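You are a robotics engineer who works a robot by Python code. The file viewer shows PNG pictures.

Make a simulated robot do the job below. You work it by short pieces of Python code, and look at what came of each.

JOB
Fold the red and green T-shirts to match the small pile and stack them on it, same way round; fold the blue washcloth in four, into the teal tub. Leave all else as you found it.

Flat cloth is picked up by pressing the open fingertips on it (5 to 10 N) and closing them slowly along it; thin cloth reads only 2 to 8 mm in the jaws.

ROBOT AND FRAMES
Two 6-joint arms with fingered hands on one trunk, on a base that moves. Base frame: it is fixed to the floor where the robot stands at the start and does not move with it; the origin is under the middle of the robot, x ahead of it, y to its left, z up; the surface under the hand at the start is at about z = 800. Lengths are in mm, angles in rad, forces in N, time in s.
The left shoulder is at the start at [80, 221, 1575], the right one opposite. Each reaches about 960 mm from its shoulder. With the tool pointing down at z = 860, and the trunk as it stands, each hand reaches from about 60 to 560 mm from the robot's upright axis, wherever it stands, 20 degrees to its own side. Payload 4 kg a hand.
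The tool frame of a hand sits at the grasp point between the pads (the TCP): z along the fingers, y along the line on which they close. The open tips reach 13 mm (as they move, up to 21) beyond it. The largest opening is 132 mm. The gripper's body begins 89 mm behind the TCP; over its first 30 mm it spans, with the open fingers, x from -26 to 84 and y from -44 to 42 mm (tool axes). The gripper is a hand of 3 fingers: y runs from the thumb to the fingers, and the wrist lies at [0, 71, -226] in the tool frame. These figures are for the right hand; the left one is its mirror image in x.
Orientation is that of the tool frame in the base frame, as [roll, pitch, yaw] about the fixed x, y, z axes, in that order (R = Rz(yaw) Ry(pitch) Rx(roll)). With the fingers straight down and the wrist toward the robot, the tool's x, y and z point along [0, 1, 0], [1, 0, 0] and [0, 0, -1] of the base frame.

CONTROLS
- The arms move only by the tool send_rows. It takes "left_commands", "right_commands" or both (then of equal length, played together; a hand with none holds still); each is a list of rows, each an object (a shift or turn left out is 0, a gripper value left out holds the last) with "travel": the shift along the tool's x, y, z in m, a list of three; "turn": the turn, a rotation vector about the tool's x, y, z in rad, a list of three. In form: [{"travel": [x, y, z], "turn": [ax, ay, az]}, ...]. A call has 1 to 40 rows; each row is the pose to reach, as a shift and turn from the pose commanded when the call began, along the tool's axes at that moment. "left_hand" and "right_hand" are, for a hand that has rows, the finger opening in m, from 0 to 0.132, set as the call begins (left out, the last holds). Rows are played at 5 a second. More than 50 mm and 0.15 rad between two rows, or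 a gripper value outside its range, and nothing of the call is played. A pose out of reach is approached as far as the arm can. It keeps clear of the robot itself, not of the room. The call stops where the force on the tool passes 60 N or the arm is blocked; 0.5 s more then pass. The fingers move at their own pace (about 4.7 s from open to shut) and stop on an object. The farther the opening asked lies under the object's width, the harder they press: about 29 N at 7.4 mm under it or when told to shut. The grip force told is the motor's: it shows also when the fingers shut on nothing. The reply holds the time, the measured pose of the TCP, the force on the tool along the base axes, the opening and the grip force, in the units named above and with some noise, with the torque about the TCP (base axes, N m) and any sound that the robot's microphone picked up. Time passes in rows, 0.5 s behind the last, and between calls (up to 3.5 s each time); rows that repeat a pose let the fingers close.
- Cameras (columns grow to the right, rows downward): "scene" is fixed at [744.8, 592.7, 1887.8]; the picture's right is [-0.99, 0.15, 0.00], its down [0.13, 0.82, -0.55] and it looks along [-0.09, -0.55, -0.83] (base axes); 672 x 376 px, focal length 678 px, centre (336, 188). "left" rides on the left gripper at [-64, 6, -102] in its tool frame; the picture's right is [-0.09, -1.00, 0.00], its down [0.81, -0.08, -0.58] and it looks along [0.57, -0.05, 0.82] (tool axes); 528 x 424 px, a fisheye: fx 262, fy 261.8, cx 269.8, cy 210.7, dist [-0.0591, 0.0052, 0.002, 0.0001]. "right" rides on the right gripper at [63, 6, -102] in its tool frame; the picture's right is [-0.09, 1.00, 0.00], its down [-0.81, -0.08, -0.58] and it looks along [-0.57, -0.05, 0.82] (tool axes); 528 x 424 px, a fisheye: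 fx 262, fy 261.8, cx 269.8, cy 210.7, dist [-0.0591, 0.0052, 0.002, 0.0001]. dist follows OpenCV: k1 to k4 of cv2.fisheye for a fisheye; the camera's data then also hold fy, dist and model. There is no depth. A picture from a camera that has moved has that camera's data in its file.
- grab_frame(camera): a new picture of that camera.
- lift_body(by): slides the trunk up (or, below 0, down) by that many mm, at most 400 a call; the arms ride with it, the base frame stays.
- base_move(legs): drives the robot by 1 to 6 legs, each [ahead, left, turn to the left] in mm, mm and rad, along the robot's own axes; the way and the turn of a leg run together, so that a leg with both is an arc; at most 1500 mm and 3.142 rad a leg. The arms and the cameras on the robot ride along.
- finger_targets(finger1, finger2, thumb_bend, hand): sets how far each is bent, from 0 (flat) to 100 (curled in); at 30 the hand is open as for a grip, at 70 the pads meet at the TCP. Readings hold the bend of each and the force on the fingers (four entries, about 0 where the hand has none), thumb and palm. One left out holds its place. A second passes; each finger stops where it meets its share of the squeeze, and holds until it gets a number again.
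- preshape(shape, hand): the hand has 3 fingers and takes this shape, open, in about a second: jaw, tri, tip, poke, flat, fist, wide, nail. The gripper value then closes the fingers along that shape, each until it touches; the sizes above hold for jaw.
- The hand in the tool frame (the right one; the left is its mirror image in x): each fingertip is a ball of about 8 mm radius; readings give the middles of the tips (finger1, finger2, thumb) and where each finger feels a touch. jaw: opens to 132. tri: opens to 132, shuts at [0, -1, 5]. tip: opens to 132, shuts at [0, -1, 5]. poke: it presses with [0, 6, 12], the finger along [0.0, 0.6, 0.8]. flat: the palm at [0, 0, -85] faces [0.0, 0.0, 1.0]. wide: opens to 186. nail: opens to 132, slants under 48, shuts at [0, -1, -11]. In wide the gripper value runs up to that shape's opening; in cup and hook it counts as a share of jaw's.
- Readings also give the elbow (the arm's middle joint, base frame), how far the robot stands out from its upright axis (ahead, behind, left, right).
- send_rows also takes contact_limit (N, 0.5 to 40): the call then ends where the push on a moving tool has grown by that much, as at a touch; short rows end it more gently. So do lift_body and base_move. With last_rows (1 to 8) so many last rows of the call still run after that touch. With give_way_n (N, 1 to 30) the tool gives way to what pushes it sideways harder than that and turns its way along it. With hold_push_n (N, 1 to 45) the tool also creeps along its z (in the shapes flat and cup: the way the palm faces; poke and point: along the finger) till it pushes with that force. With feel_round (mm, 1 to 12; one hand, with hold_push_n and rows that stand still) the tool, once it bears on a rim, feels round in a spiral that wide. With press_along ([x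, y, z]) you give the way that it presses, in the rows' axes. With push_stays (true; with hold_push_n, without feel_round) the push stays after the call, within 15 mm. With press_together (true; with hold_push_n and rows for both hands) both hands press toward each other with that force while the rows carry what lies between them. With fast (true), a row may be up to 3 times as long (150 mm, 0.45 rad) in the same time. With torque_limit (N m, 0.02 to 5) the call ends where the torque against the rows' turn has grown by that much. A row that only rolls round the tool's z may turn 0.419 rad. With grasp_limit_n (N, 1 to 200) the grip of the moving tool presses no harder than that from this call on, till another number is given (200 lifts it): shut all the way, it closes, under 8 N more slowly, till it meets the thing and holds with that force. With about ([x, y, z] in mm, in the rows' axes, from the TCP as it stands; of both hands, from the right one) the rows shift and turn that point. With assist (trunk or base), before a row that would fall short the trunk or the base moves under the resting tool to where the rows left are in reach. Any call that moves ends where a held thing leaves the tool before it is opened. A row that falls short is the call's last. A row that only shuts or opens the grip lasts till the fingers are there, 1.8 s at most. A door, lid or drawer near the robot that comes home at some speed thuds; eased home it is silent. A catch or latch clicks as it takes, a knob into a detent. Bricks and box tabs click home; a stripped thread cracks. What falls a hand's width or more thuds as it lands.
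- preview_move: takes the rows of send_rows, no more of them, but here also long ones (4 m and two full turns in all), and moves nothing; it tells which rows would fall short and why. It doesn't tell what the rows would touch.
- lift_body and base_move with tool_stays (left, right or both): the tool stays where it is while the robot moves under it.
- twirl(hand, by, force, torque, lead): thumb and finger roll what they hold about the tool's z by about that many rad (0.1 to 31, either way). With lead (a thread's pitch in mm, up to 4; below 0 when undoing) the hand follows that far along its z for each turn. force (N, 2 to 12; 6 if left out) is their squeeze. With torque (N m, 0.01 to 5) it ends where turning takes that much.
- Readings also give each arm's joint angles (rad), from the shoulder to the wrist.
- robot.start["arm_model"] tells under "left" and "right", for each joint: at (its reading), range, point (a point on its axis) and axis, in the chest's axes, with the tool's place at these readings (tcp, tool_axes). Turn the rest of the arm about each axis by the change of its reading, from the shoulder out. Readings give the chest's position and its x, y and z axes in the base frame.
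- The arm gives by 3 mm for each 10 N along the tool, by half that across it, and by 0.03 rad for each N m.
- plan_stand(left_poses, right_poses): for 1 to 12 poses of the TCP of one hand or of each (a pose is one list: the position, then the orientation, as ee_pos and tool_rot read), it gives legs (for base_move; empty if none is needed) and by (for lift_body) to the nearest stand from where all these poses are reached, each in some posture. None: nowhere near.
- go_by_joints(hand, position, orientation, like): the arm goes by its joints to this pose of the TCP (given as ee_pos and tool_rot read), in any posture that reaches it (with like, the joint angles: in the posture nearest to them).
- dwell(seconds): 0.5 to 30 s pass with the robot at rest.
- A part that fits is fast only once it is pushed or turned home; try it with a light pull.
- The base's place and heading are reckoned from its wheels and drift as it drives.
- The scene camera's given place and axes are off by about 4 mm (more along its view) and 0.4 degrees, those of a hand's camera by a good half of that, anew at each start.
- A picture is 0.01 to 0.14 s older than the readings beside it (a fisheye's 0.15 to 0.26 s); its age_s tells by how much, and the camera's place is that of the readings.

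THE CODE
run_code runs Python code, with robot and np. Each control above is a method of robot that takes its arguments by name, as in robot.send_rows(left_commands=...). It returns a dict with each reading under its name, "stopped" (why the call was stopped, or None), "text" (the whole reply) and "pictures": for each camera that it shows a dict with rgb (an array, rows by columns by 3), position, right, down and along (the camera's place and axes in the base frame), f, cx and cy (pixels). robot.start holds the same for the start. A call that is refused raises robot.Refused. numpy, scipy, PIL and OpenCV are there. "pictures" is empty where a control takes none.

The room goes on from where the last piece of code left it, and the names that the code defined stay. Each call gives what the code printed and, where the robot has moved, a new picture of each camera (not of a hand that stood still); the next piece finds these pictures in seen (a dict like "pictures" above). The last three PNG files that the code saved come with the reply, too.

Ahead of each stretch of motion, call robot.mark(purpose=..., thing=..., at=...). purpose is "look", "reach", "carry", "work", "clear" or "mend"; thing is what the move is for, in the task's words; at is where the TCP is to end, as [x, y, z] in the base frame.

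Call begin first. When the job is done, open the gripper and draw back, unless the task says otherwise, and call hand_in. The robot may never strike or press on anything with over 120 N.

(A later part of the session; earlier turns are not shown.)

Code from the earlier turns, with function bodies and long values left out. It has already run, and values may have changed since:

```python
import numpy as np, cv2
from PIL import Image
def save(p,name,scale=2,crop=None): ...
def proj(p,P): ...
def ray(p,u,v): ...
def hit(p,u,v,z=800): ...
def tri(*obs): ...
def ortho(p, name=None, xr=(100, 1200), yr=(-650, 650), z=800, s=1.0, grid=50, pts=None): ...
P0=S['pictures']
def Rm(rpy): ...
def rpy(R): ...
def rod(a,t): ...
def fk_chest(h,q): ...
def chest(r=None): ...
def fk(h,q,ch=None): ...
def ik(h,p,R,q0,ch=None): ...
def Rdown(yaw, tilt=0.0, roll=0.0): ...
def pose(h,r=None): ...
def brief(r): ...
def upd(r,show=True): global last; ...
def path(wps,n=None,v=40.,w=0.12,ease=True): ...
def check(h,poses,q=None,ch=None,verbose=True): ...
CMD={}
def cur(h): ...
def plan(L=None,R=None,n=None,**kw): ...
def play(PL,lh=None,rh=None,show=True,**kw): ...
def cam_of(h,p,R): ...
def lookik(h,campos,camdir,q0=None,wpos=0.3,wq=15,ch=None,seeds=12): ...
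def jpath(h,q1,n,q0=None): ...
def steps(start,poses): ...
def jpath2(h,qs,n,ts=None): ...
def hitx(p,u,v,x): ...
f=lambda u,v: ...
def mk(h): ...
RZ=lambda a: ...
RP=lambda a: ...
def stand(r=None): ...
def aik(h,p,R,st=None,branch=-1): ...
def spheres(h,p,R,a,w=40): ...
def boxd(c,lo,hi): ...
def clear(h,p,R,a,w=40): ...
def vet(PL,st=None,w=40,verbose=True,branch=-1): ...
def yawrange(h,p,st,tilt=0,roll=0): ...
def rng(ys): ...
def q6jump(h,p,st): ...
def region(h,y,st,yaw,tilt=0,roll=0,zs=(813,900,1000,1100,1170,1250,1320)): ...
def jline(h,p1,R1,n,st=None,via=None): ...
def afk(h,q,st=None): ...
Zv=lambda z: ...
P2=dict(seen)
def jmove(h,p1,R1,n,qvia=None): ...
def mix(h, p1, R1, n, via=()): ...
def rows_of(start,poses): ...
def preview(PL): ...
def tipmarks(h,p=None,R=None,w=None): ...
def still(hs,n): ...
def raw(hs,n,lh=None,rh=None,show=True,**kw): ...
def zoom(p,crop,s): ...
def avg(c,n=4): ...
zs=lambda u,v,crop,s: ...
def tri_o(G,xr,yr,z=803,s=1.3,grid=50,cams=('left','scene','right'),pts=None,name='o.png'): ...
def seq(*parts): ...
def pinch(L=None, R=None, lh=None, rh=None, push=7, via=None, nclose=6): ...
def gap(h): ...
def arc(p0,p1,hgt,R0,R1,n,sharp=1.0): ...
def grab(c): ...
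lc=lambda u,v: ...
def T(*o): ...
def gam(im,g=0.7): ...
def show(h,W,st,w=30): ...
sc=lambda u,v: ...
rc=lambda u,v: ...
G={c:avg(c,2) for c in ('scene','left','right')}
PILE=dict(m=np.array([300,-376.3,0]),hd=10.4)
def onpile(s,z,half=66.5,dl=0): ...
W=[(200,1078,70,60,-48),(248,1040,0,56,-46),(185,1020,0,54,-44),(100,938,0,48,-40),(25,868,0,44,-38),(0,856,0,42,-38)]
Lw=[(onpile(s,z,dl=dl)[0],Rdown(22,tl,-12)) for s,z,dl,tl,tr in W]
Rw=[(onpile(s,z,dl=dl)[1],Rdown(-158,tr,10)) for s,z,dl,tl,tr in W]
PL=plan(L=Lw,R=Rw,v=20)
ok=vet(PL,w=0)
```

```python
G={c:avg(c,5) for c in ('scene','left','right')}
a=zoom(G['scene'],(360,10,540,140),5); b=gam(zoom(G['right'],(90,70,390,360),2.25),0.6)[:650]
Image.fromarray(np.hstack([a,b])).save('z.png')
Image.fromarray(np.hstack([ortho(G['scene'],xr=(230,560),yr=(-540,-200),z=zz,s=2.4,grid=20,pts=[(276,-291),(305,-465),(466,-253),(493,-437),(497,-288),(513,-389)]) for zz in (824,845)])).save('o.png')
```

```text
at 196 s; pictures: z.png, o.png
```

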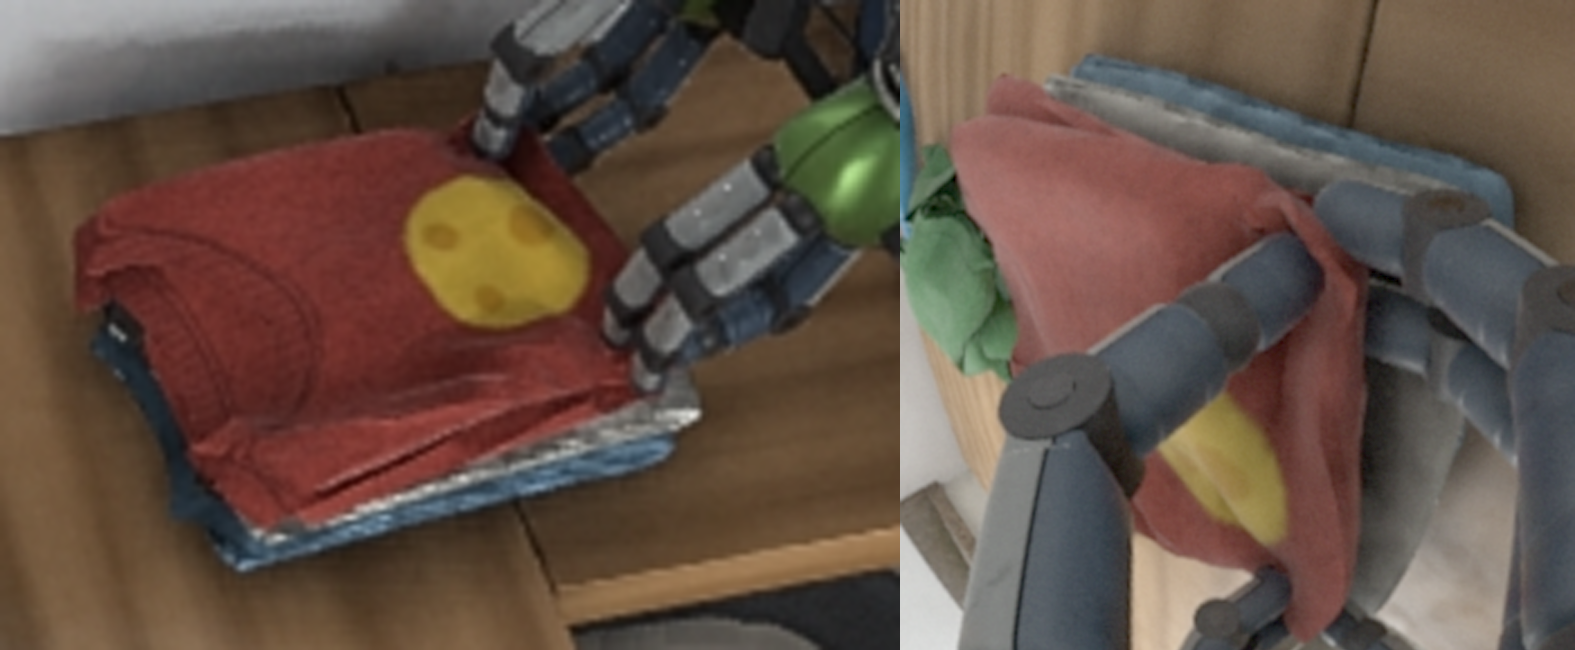

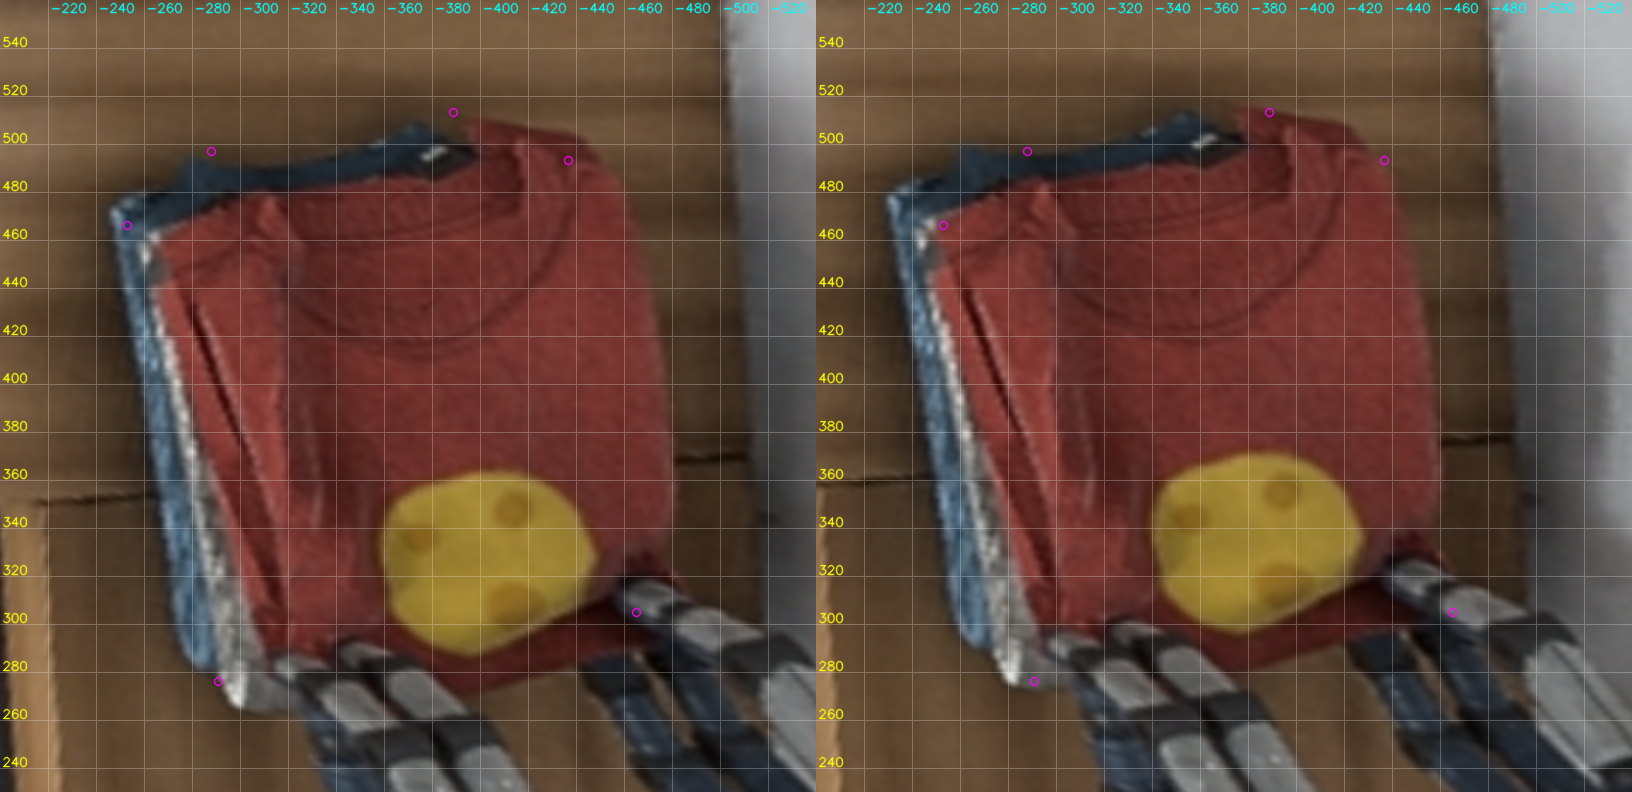

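```python
robot.mark(purpose='clear',thing='folded red T-shirt',at=[262,-440,930])
Rl=cur('left')[1]; Rr=cur('right')[1]
a,b=onpile(4,868); r=play(plan(L=[(a,Rl)],R=[(b,Rr)],n=2),show=False)
a,b=onpile(4,872); r=play(plan(L=[(a,Rl)],R=[(b,Rr)],n=4),lh=28,rh=28)
a1,b1=onpile(-30,878); a2,b2=onpile(-45,935,dl=10)
PL=plan(L=[(a1,Rl),(a2+[0,15,0],Rl)],R=[(b1,Rr),(b2,Rr)],v=18)
if vet(PL,w=28) and preview(PL): r=play(PL)
G={c:avg(c,5) for c in ('scene','left','right')}
a=zoom(G['scene'],(360,10,540,140),5); b=gam(zoom(G['right'],(60,70,360,360),2.25),0.6)[:650]
Image.fromarray(np.hstack([a,b])).save('z.png')
```

```text
t=198.8 stopped=None
 l p=[292.5, -310.0, 872.2] rpy=[2.403, 0.157, 1.813] F=[-0.3, 2.3, -0.4] w=29.3 g=0.0 q=[-1.04, 0.32, 0.0, 1.24, -0.05, -1.4, 1.64]
 r p=[316.4, -440.8, 872.2] rpy=[-2.476, -0.138, -1.294] F=[1.9, -2.2, 0.9] w=29.6 g=0.0 q=[0.6, -0.18, 0.0, 1.6, 1.41, -1.18, 1.35]
 base [-51.7, 8.3, -0.348] chest [-51.7, 6.1, 1470.3]
 left joints allow a turn about the tool's z of: [1.571, -1.047] | right joints allow a turn about the tool's z of: [1.047, -3.142]
left n 8 margin 0.39 (row 7 joint 5) Dmax 632 jump 0.07 {'towel': 500, 'wallR': 138, 'wallF': 776, 'counter': 377, 'table': 55} qend [-1.13  0.26  1.5  -0.07 -1.62  1.72]
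right n 8 margin 0.66 (row 7 joint 5) Dmax 557 jump 0.06 {'towel': 485, 'wallR': 1, 'wallF': 763, 'counter': 595, 'table': 60} qend [ 0.74 -0.27  1.85  1.36 -1.35  1.5 ]
 arm-arm 13 at row 0
preview: ['every row is in reach']
t=200.8 stopped=None
 l p=[241.8, -294.0, 934.8] rpy=[2.403, 0.157, 1.811] F=[1.0, 1.7, 0.4] w=29.0 g=0.0 q=[-1.14, 0.25, 0.0, 1.52, -0.07, -1.62, 1.73]
 r p=[266.1, -439.5, 935.2] rpy=[-2.476, -0.139, -1.295] F=[1.7, -2.2, 1.3] w=29.6 g=0.1 q=[0.75, -0.28, 0.0, 1.87, 1.36, -1.35, 1.5]
 base [-51.7, 8.3, -0.348] chest [-52.1, 6.3, 1470.3]
 left joints allow a turn about the tool's z of: [0.698, -1.222] | right joints allow a turn about the tool's z of: [0.873, -1.222]
at 201 s; pictures: scene, right, left, z.png
```

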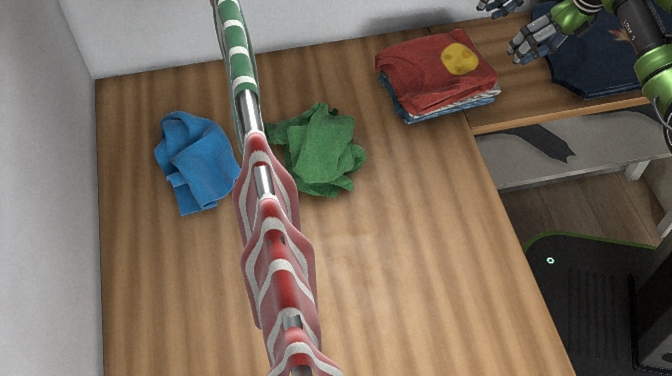

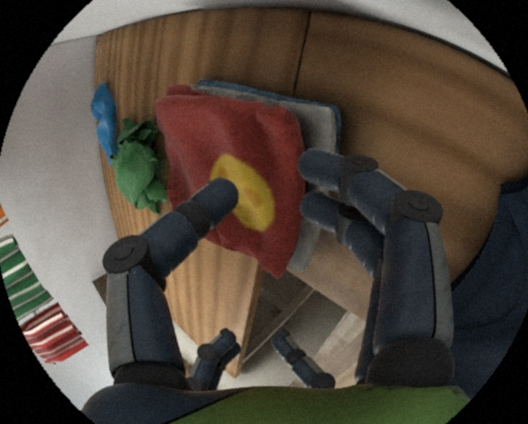

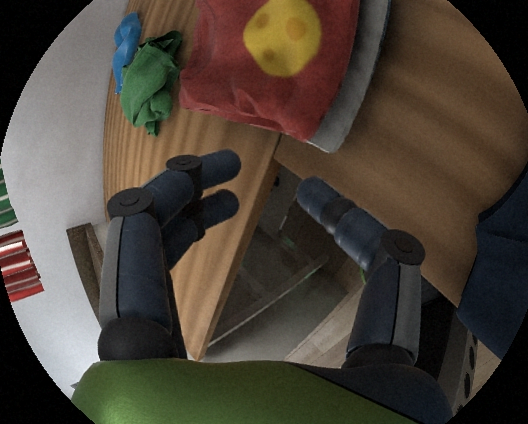

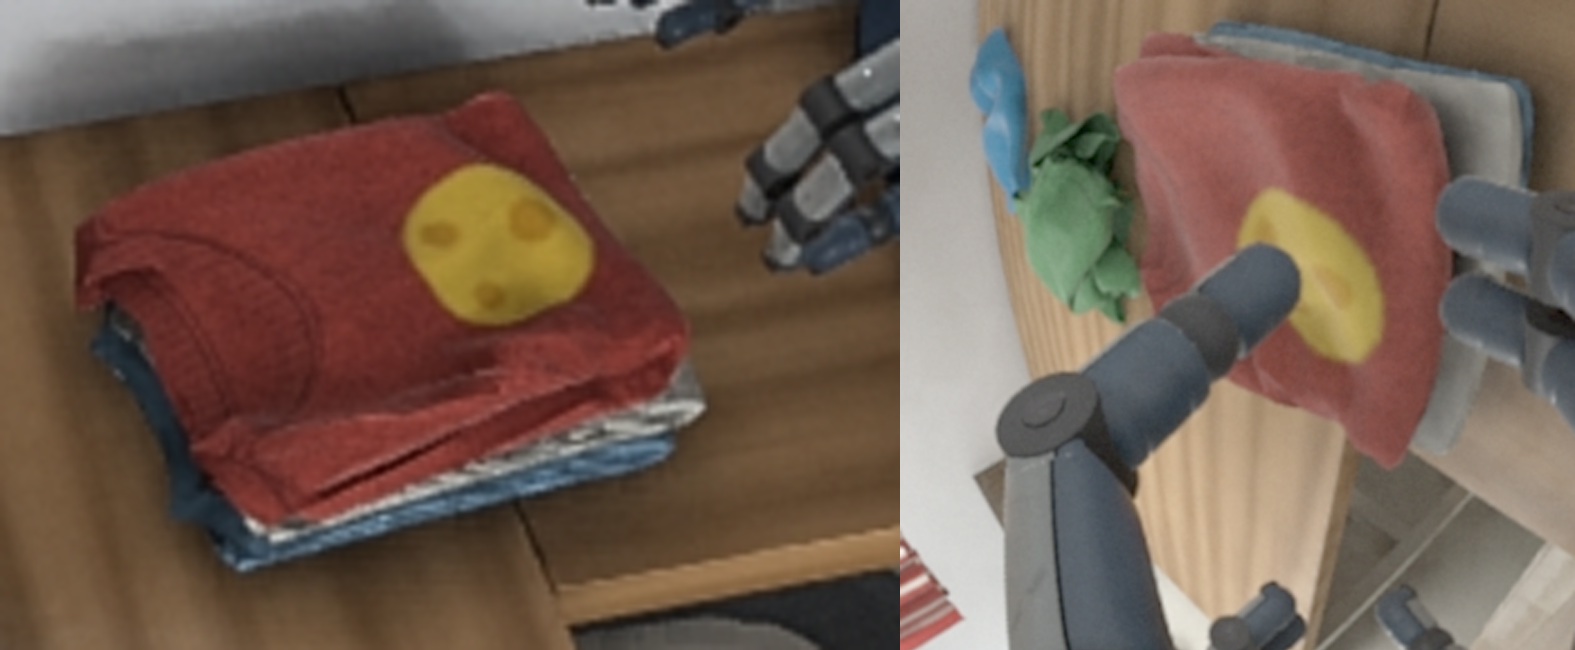

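```python
GR=G
sc=lambda u,v:(G['scene'],*zs(u,v,(360,10),5)); rc=lambda u,v:(G['right'],*zs(u-900,v,(60,70),2.25))
print('near left',end=' '); T(sc(688,335),rc(1395,465),(G['left'],305,142))
print('near right',end=' '); T(sc(505,93),rc(1415,88))
print('moon spot',end=' '); T(sc(532,220),rc(1335,295),(G['left'],296,28))
print('far left',end=' '); T(sc(265,525),(G['left'],181,106))
print('far right',end=' '); T(sc(105,200),rc(1118,72))
print('grey near left',end=' '); T(sc(703,402),(G['left'],332,152))
Sg=avg('scene',10)
Image.fromarray(np.hstack([gam(zoom(Sg,(250,90,380,210),7),0.75),gam(zoom(Sg,(140,100,260,220),7),0.75)])).save('z.png')
```

```text
near left [ 275. -303.  866.] [2.9 2.  2.3]
near right [ 313. -458.  861.] [0.1 0.1]
moon spot [ 322. -375.  870.] [2.6 3.4 2.1]
far left [ 465. -246.  851.] [0.1 0.1]
far right [ 497. -414.  869.] [0.6 0.6]
grey near left [ 266. -296.  833.] [0.5 0.5]
at 201 s; pictures: z.png
```

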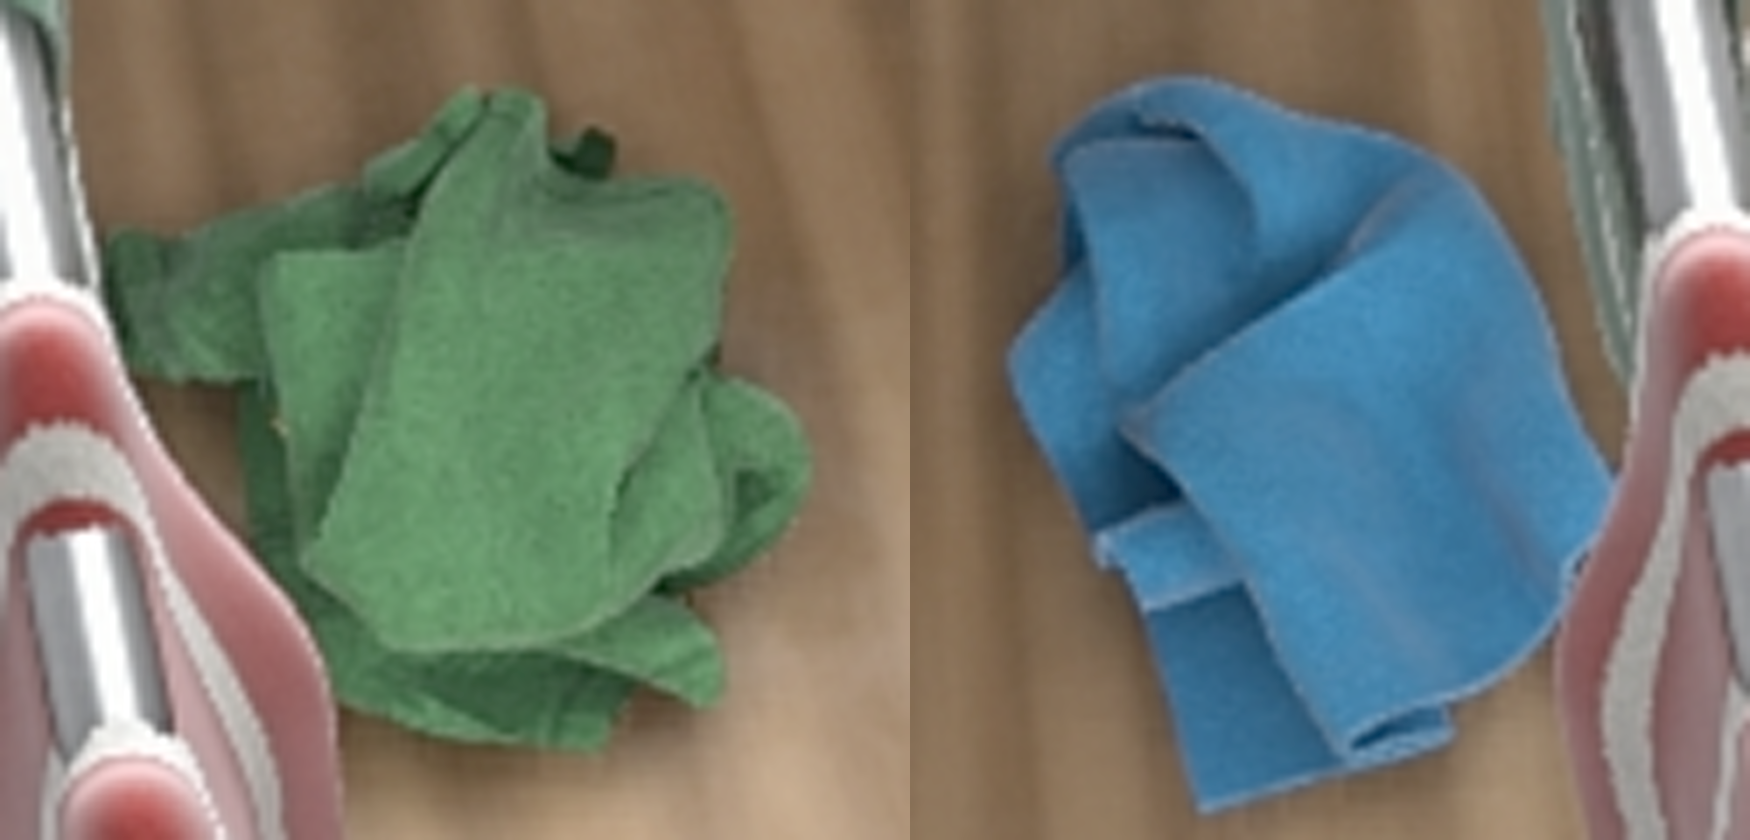

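```python
robot.mark(purpose='reach',thing='green T-shirt',at=[600,-260,930])
r=upd(robot.base_move(legs=[[36,108,0.348]])); CMD.clear()
PL=plan(L=[((450,30,960),Rdown(62,18,-22)),((520,150,960),Rdown(120,-15,-12))],R=[((540,-235,955),Rdown(-165,-22,2)),((615,-262,945),Rdown(-178,-8,0))],v=35)
ok=vet(PL,w=30); pv=preview(PL)
if ok and pv:
    r=play(PL)
    G={c:avg(c,5) for c in ('scene','left','right')}
    save(gam(G['right']['rgb'],0.7),'right.png',2.5)
```

```text
t=203.2 stopped=None
 l p=[380.2, -78.6, 934.9] rpy=[2.398, 0.153, 2.156] F=[-0.9, 2.5, 0.3] w=29.0 g=0.0 q=[-1.14, 0.26, 0.0, 1.51, -0.07, -1.62, 1.73]
 r p=[451.9, -207.4, 934.9] rpy=[-2.474, -0.138, -0.951] F=[2.3, -0.6, 1.9] w=29.6 g=0.0 q=[0.75, -0.28, 0.0, 1.87, 1.36, -1.35, 1.5]
 base [-0.5, 108.4, -0.006] chest [1.8, 104.4, 1470.3]
left n 18 margin 0.39 (row 0 joint 5) Dmax 565 jump 0.09 {'towel': 184, 'wallR': 366, 'wallF': 501, 'counter': 156, 'table': 172} qend [-0.25 -0.07  1.93  0.57 -1.05  2.23]
right n 18 margin 0.27 (row 17 joint 6) Dmax 558 jump 0.09 {'towel': 130, 'wallR': 170, 'wallF': 426, 'counter': 489, 'table': 125} qend [ 0.32  0.23  1.58  0.31 -1.03  2.73]
 arm-arm 38 at row 0
preview: ['every row is in reach']
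t=207.4 stopped=None
 l p=[520.1, 150.9, 960.0] rpy=[-2.873, 0.199, -2.56] F=[0.2, 0.3, -0.2] w=29.0 g=0.0 q=[-0.26, -0.08, 0.0, 1.95, 0.56, -1.04, 2.24]
 r p=[615.0, -260.8, 945.8] rpy=[-3.004, 0.0, -1.536] F=[0.8, -0.2, 0.6] w=29.6 g=0.0 q=[0.33, 0.22, 0.0, 1.61, 0.31, -1.04, 2.73]
 base [-0.5, 108.4, -0.006] chest [3.1, 106.0, 1470.3]
 left joints allow a turn about the tool's z of: [1.396, -0.524] | right joints allow a turn about the tool's z of: [0.175, -1.745]
at 207 s; pictures: scene, right, left, right.png
```

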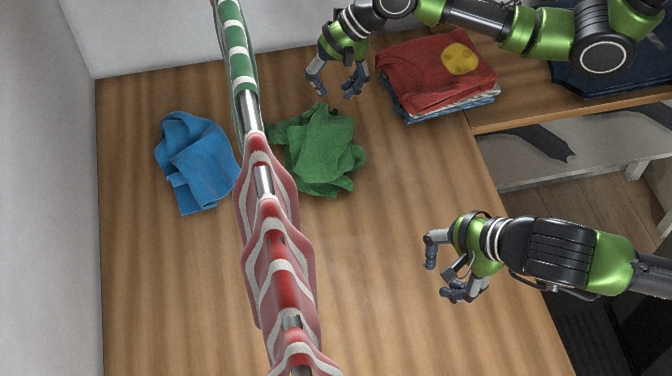

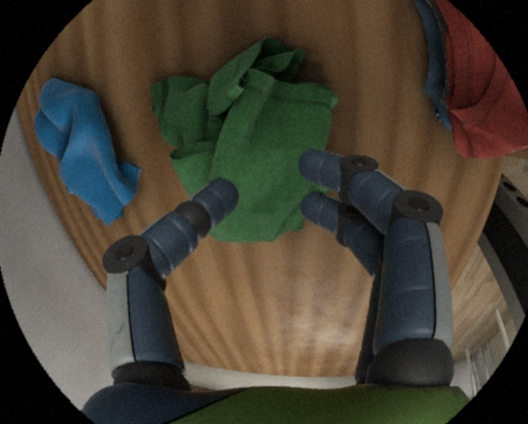

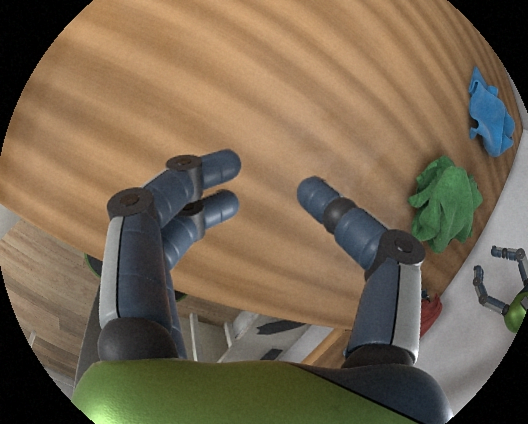

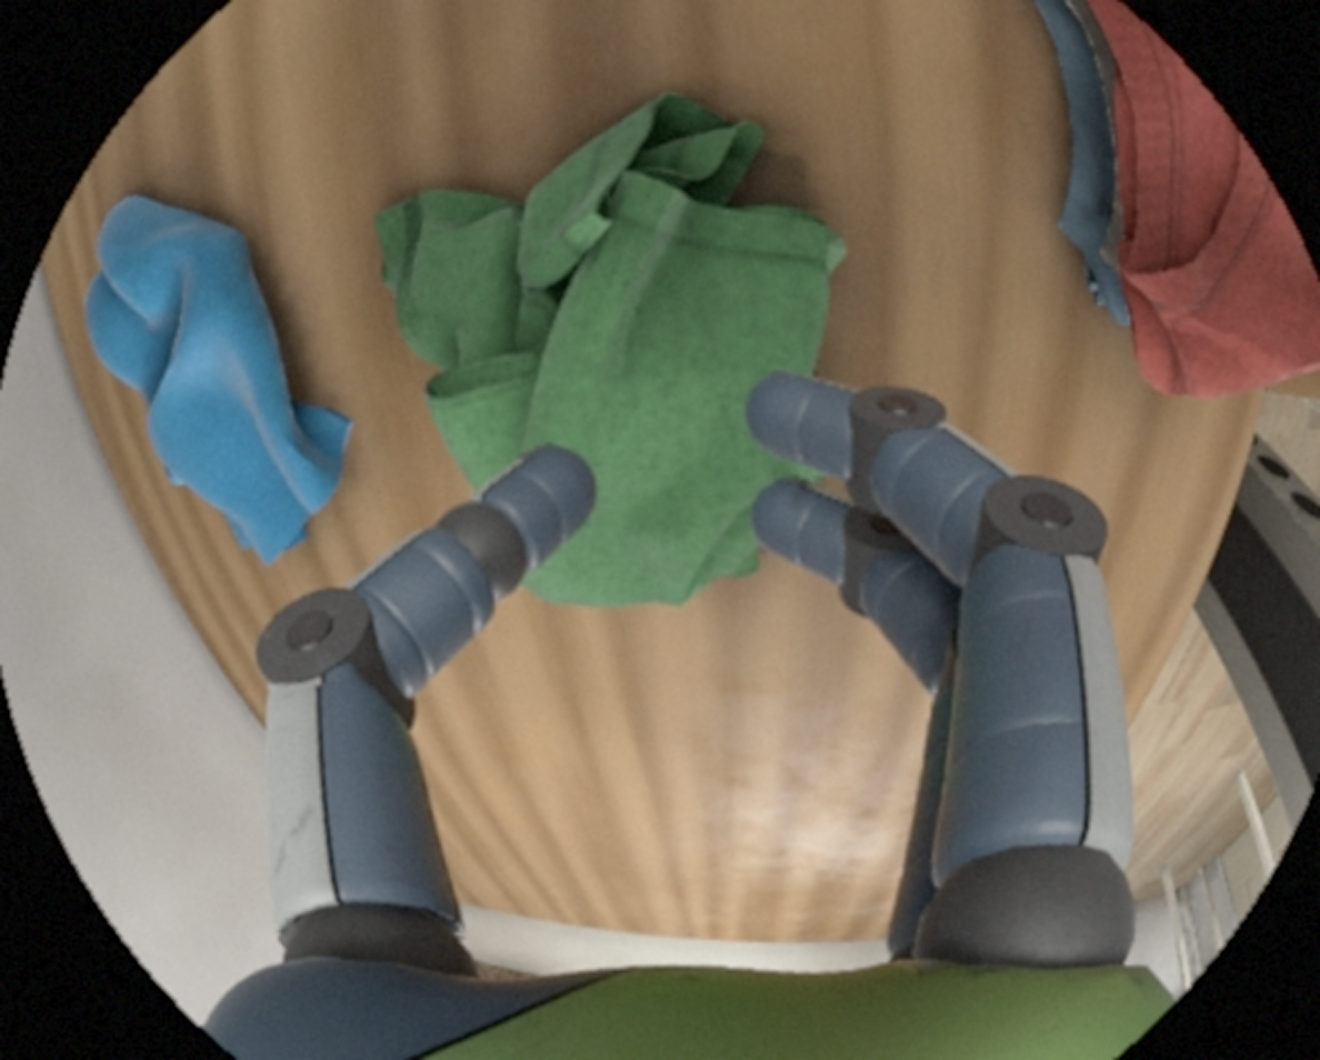

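```python
def enh(im,g=0.8,k=1.0):
    im=im.astype(np.float32); lab=cv2.cvtColor(im.astype(np.uint8),cv2.COLOR_RGB2LAB)
    lab[...,0]=cv2.createCLAHE(3.0,(3,3)).apply(lab[...,0]); return gam(cv2.cvtColor(lab,cv2.COLOR_LAB2RGB),g)
G={c:avg(c,12) for c in ('scene','left','right')}
Image.fromarray(enh(zoom(G['right'],(140,25,350,190),6))).save('z.png')
Image.fromarray(np.hstack([enh(zoom(G['left'],(400,145,495,260),7)),enh(zoom(P0['right'],(305,0,495,115),5))[:575].repeat(1,0) if False else enh(zoom(P2['left'],(425,110,510,202),8.75))[:805]])).save('z2.png')
Image.fromarray(enh(zoom(P0['right'],(305,0,495,90),7))).save('z3.png')
```

```text
at 207 s; pictures: z.png, z2.png, z3.png
```

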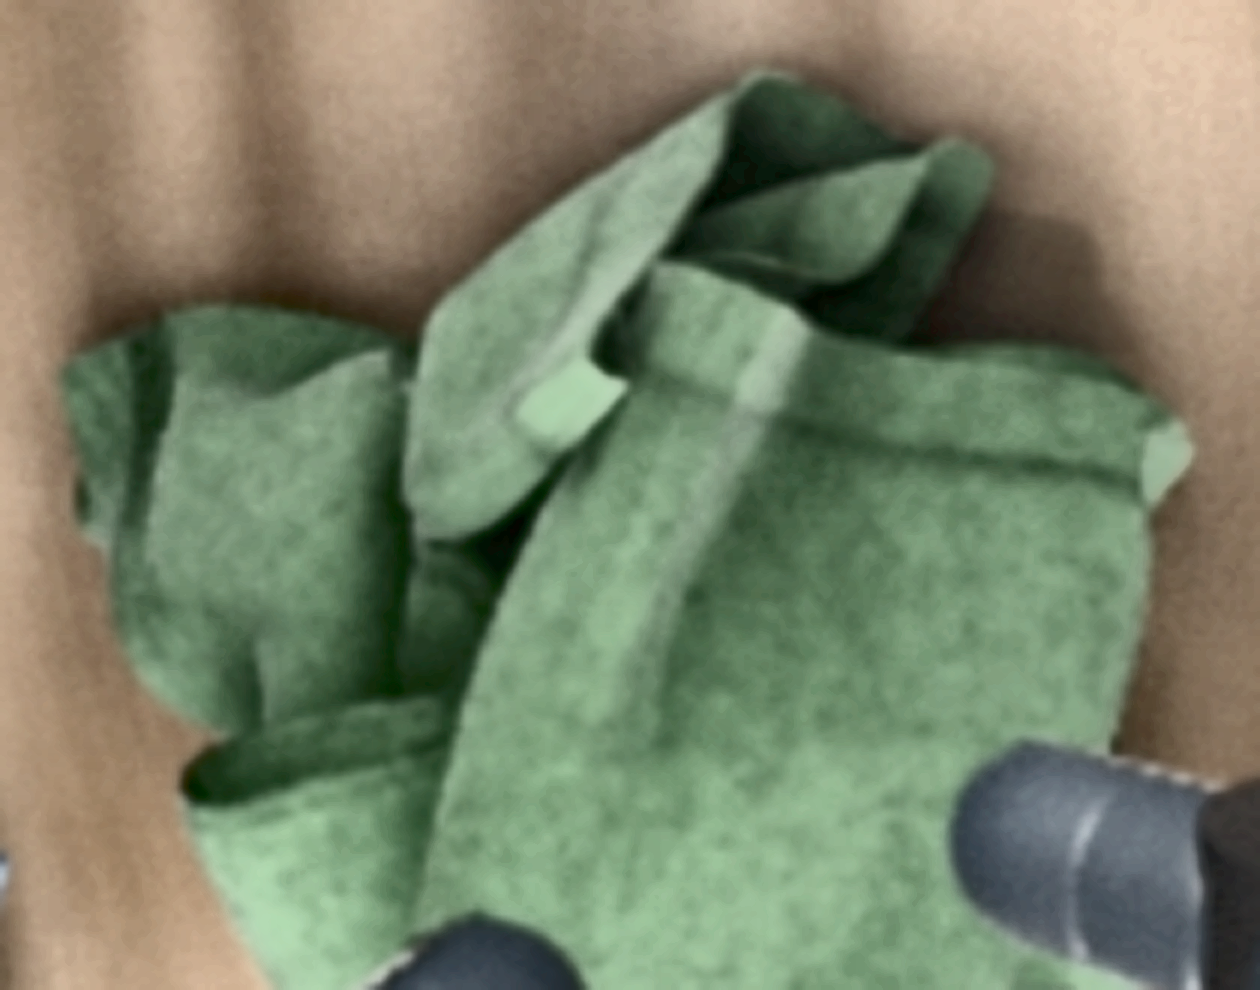

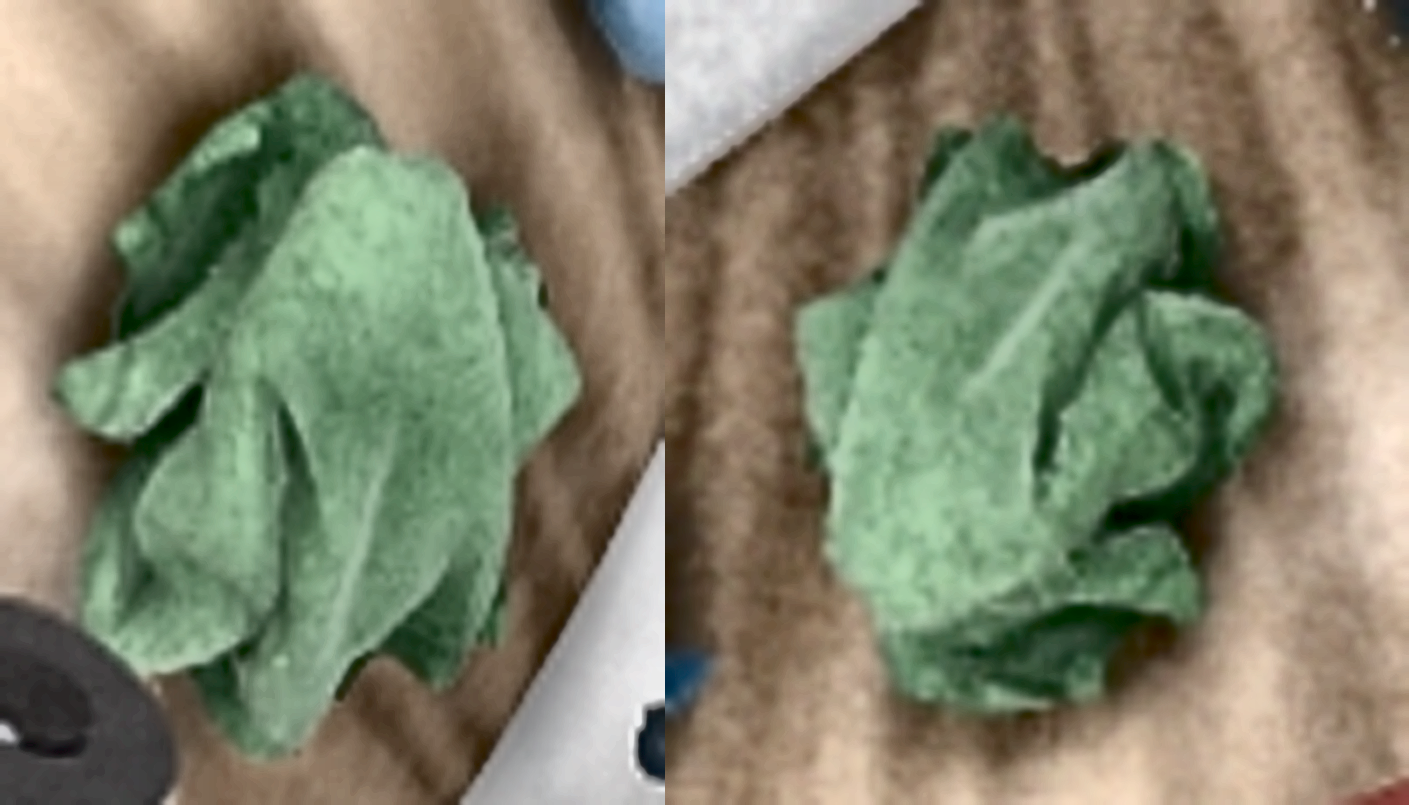

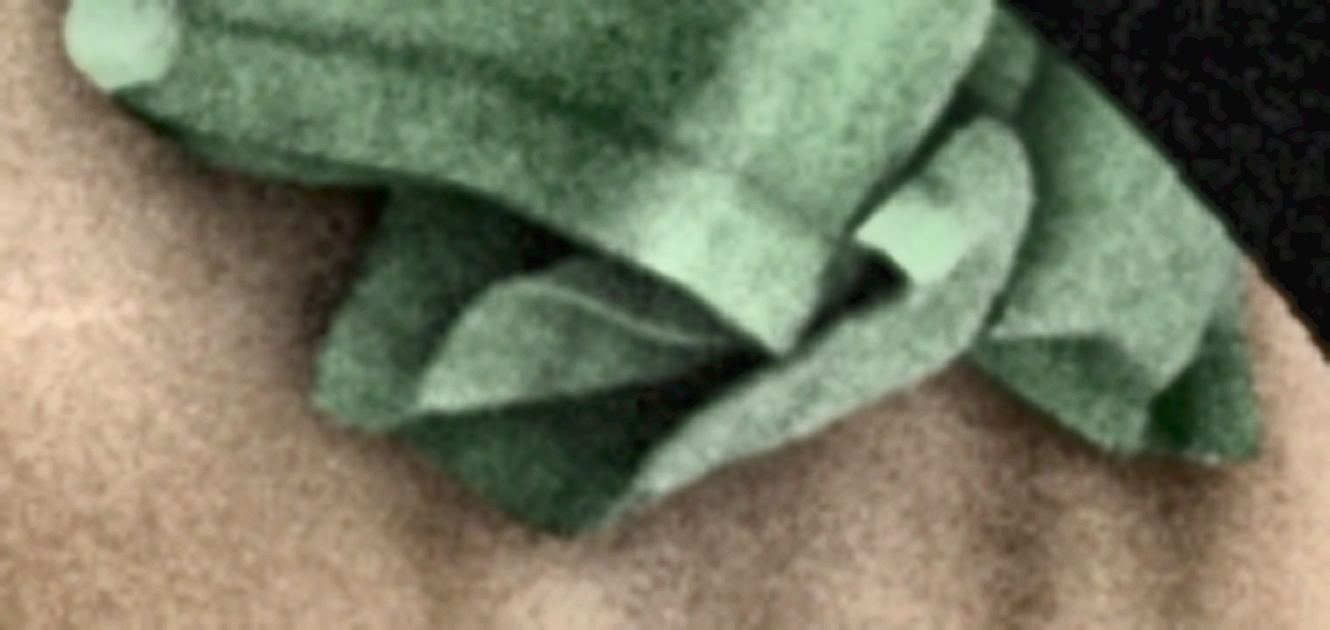

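```python
Rr=lambda u,v:(G['right'],*zs(u,v,(140,25),6)); R0_=lambda u,v:(P0['right'],*zs(u,v,(305,0),7)); Ss=lambda u,v:(Sg,*zs(u,v,(250,90),7)); Ll=lambda u,v:(G['left'],*zs(u,v,(400,145),7))
T(Rr(1170,452),R0_(120,40),Ss(705,195),Ll(280,745))
T(Rr(660,265),R0_(785,352),Ss(505,95))
T(Rr(1120,700),Ss(718,300))
T(Rr(185,785),Ss(268,258),Ll(580,378))
T(Rr(65,370),R0_(1255,455),Ss(112,232))
T(Ss(718,700),Ll(55,390)); T(Ss(605,748),Ll(115,240))
ortho(G['right'],'o.png',xr=(530,790),yr=(-360,-90),z=835,s=3.5,grid=20)
```

```text
[ 578. -278.  827.] [5.4 5.  5.2 0.9]
[ 640. -308.  849.] [4.6 3.8 2.8]
[ 583. -243.  822.] [2.3 2.3]
[ 710. -248.  864.] [1.7 3.5 3.9]
[ 754. -303.  813.] [5.1 4.6 1. ]
[ 604. -124.  801.] [2.8 2.8]
[ 638. -112.  802.] [2. 2.]
at 207 s; pictures: o.png
```

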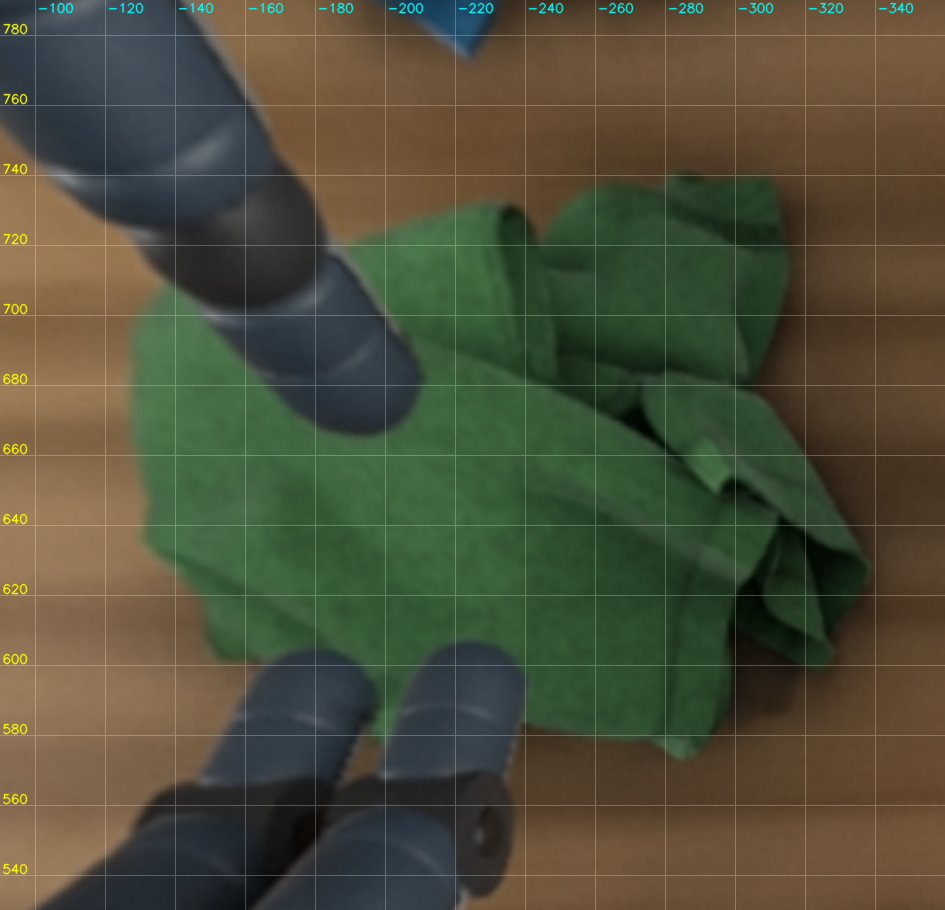

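```python
robot.mark(purpose='reach',thing='green T-shirt, hem corner',at=[588,-274,817])
r=pinch(R=((588,-274,820),Rdown(-172,-3)),via={'right':[((584,-274,875),Rdown(-174,-4))]},push=6)
robot.mark(purpose='work',thing='green T-shirt, drawn out of its heap',at=[500,60,1150])
PL=plan(R=[((585,-262,920),Rdown(-170,-8)),((575,-200,1040),Rdown(-165,-20))],v=30)
if vet(PL,w=0) and preview(PL): r=play(PL)
```

```text
press [([588.3, -273.2, 820.1], 5.4)]
right shut [588.5, -273.1, 819.1] F [-0.2, 0.8, 5.2] w 1.4 g 29.5 gap 12.8
right n 11 margin 0.42 (row 10 joint 6) Dmax 623 jump 0.09 {'towel': 158, 'wallR': 159, 'wallF': 465, 'counter': 546, 'table': 75} qend [ 0.32  0.06  2.    0.55 -1.16  2.58]
 arm-arm 294 at row 10
preview: ['every row is in reach']
t=216.7 stopped=None
 l p=[520.2, 151.0, 959.9] rpy=[-2.873, 0.199, -2.56] F=[0.5, 0.2, -0.5] w=29.0 g=0.2 q=[-0.26, -0.08, 0.0, 1.94, 0.56, -1.04, 2.24]
 r p=[575.3, -200.0, 1038.0] rpy=[-2.799, 0.0, -1.306] F=[1.5, -1.1, 0.2] w=1.2 g=28.9 q=[0.32, 0.06, 0.0, 2.01, 0.55, -1.17, 2.58]
 base [-0.5, 108.4, -0.006] chest [2.9, 106.2, 1470.3]
 right joints allow a turn about the tool's z of: [0.349, -1.396]
at 217 s; pictures: scene, right
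```

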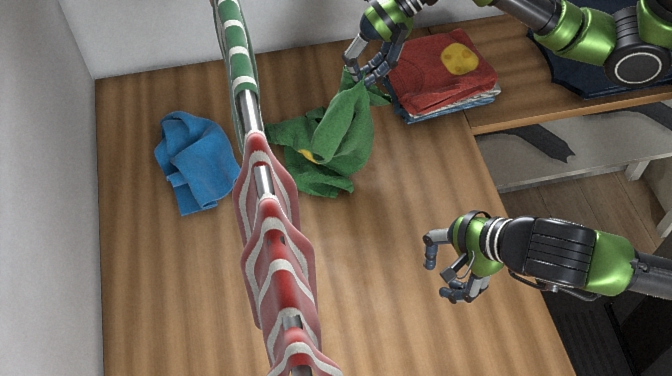

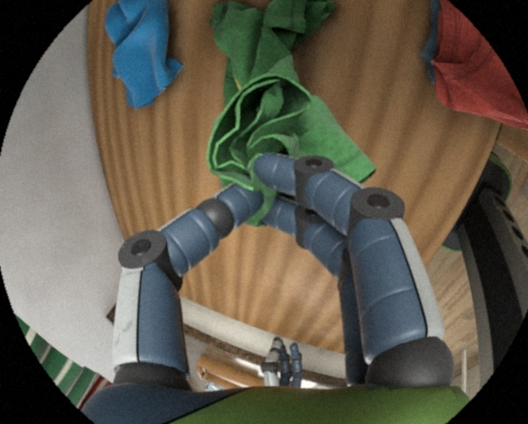

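```python
G={c:avg(c,6) for c in ('scene','left','right')}
Image.fromarray(np.hstack([enh(zoom(G['right'],(190,0,390,240),4)),enh(zoom(G['scene'],(255,45,405,205),6))])).save('z.png')
save(G['left'],'left.png',2)
```

```text
at 218 s; pictures: z.png, left.png
```

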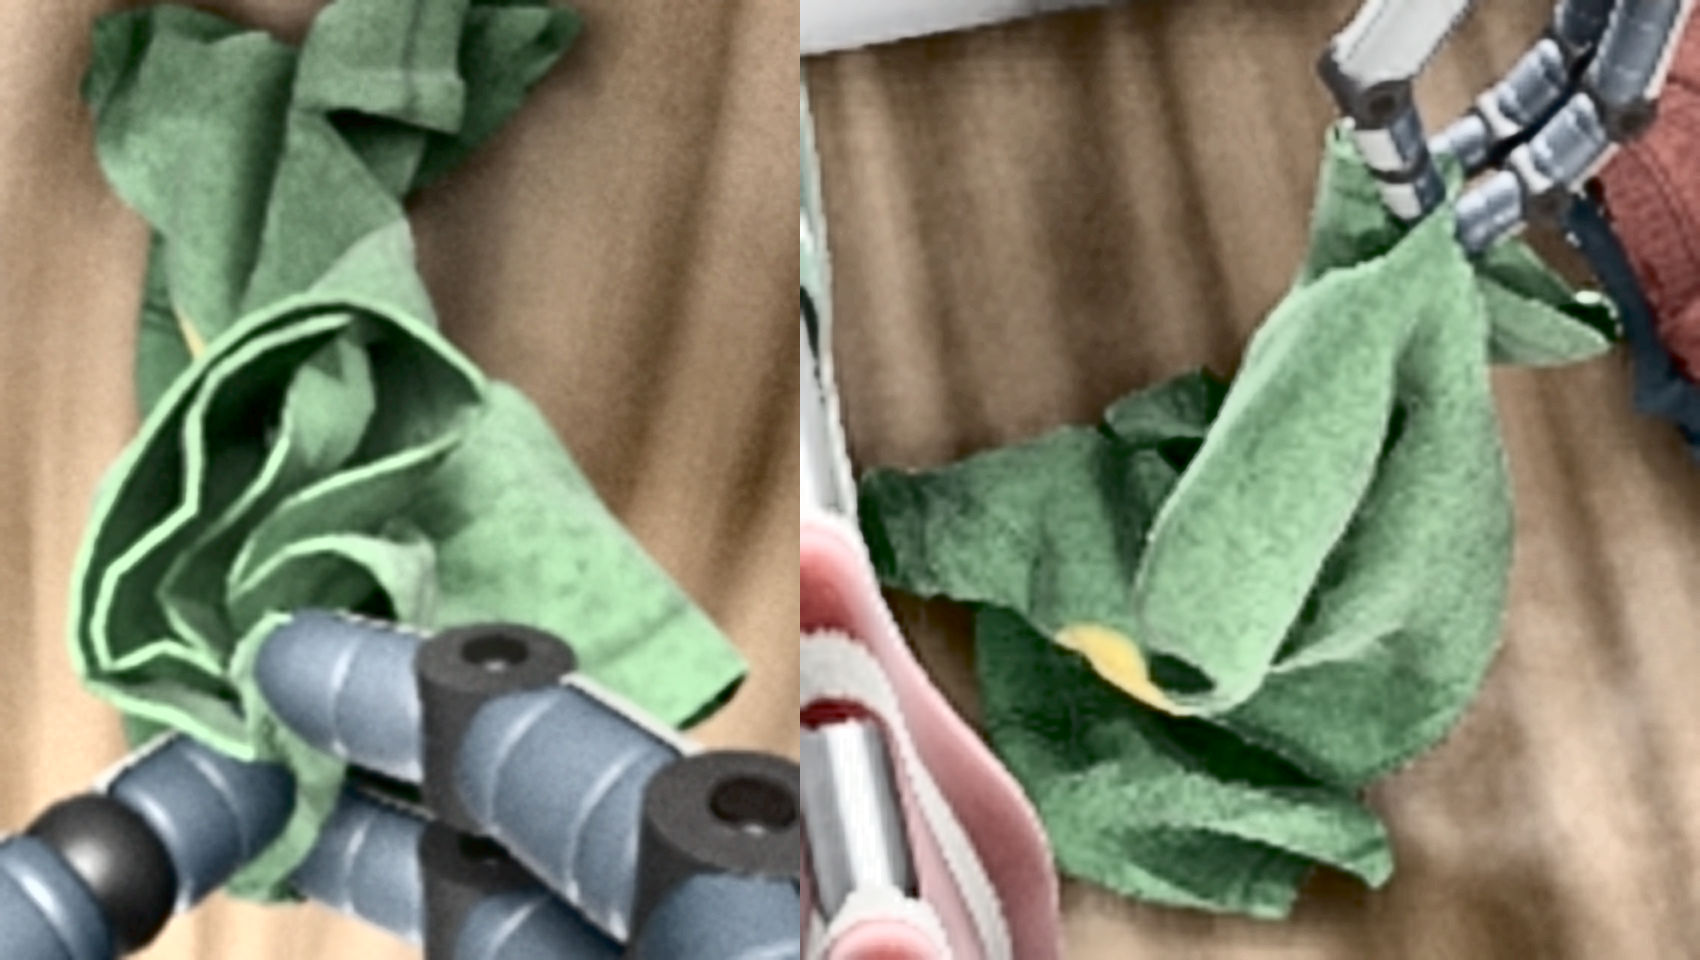

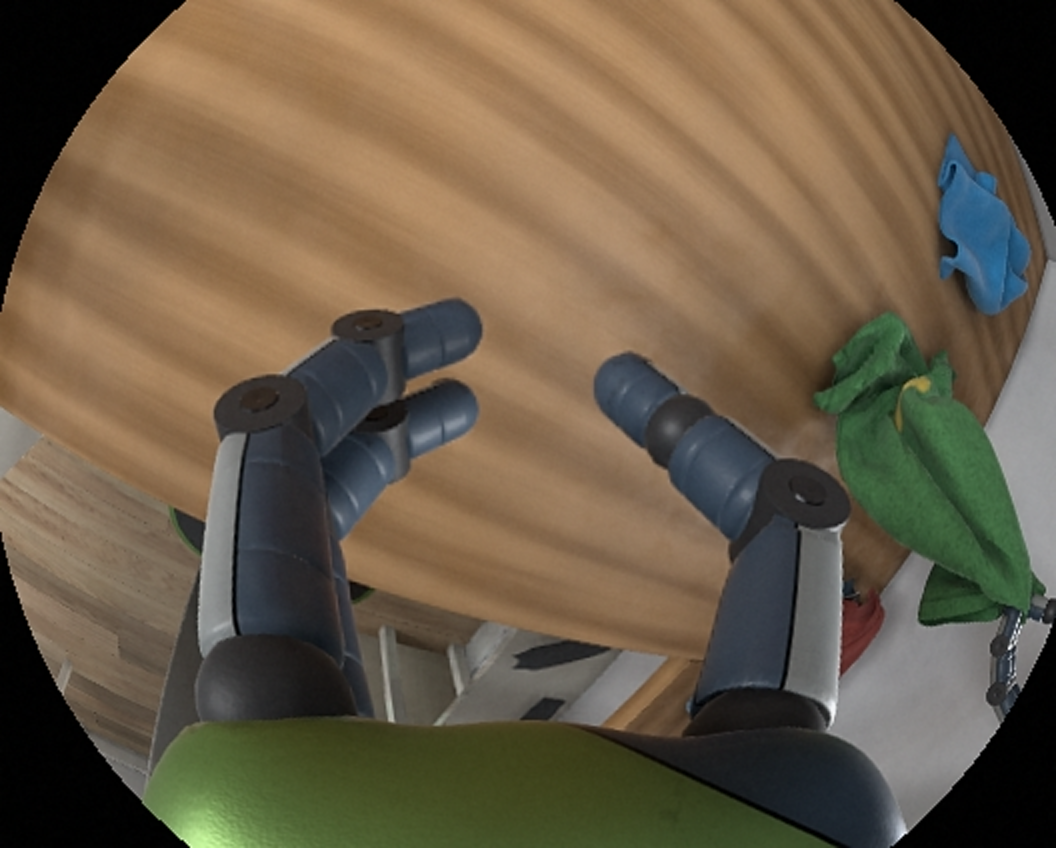

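```python
Rr=lambda u,v:(G['right'],*zs(u,v,(190,0),4)); Ss=lambda u,v:(G['scene'],*zs(u-800,v,(255,45),6)); 
Image.fromarray(np.hstack([enh(zoom(G['left'],(445,265,525,325),10)),enh(zoom(G['scene'],(355,70,405,120),12))])).save('z.png')
Ll=lambda u,v:(G['left'],u,v)
for a in ((745,675),(680,722),(490,385)):
    for b in ((1615,335),(1595,297),(1495,362)):
        print(a,b,end=' '); X=T(Rr(*a),Ss(*b)); print('    in left',((proj(G['left'],X)-[445,265]+.5)*10).round())
```

```text
(745, 675) (1615, 335) [ 524. -197.  961.] [2.8 2.8]
    in left [140. 433.]
(745, 675) (1595, 297) [ 528. -203.  973.] [4.5 4.5]
    in left [211. 463.]
(745, 675) (1495, 362) [ 542. -197.  958.] [21.1 21.1]
    in left [203. 325.]
(680, 722) (1615, 335) [ 530. -188.  971.] [0.6 0.6]
    in left [195. 433.]
(680, 722) (1595, 297) [ 533. -194.  982.] [1.3 1.3]
    in left [263. 462.]
(680, 722) (1495, 362) [ 547. -188.  967.] [17.5 17.5]
    in left [254. 318.]
(490, 385) (1615, 335) [ 551. -220.  947.] [30.1 30.1]
    in left [221. 262.]
(490, 385) (1595, 297) [ 553. -224.  959.] [26.1 26.1]
    in left [278. 296.]
(490, 385) (1495, 362) [ 570. -222.  930.] [12.8 12.8]
    in left [225. 111.]
at 218 s; pictures: z.png
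```

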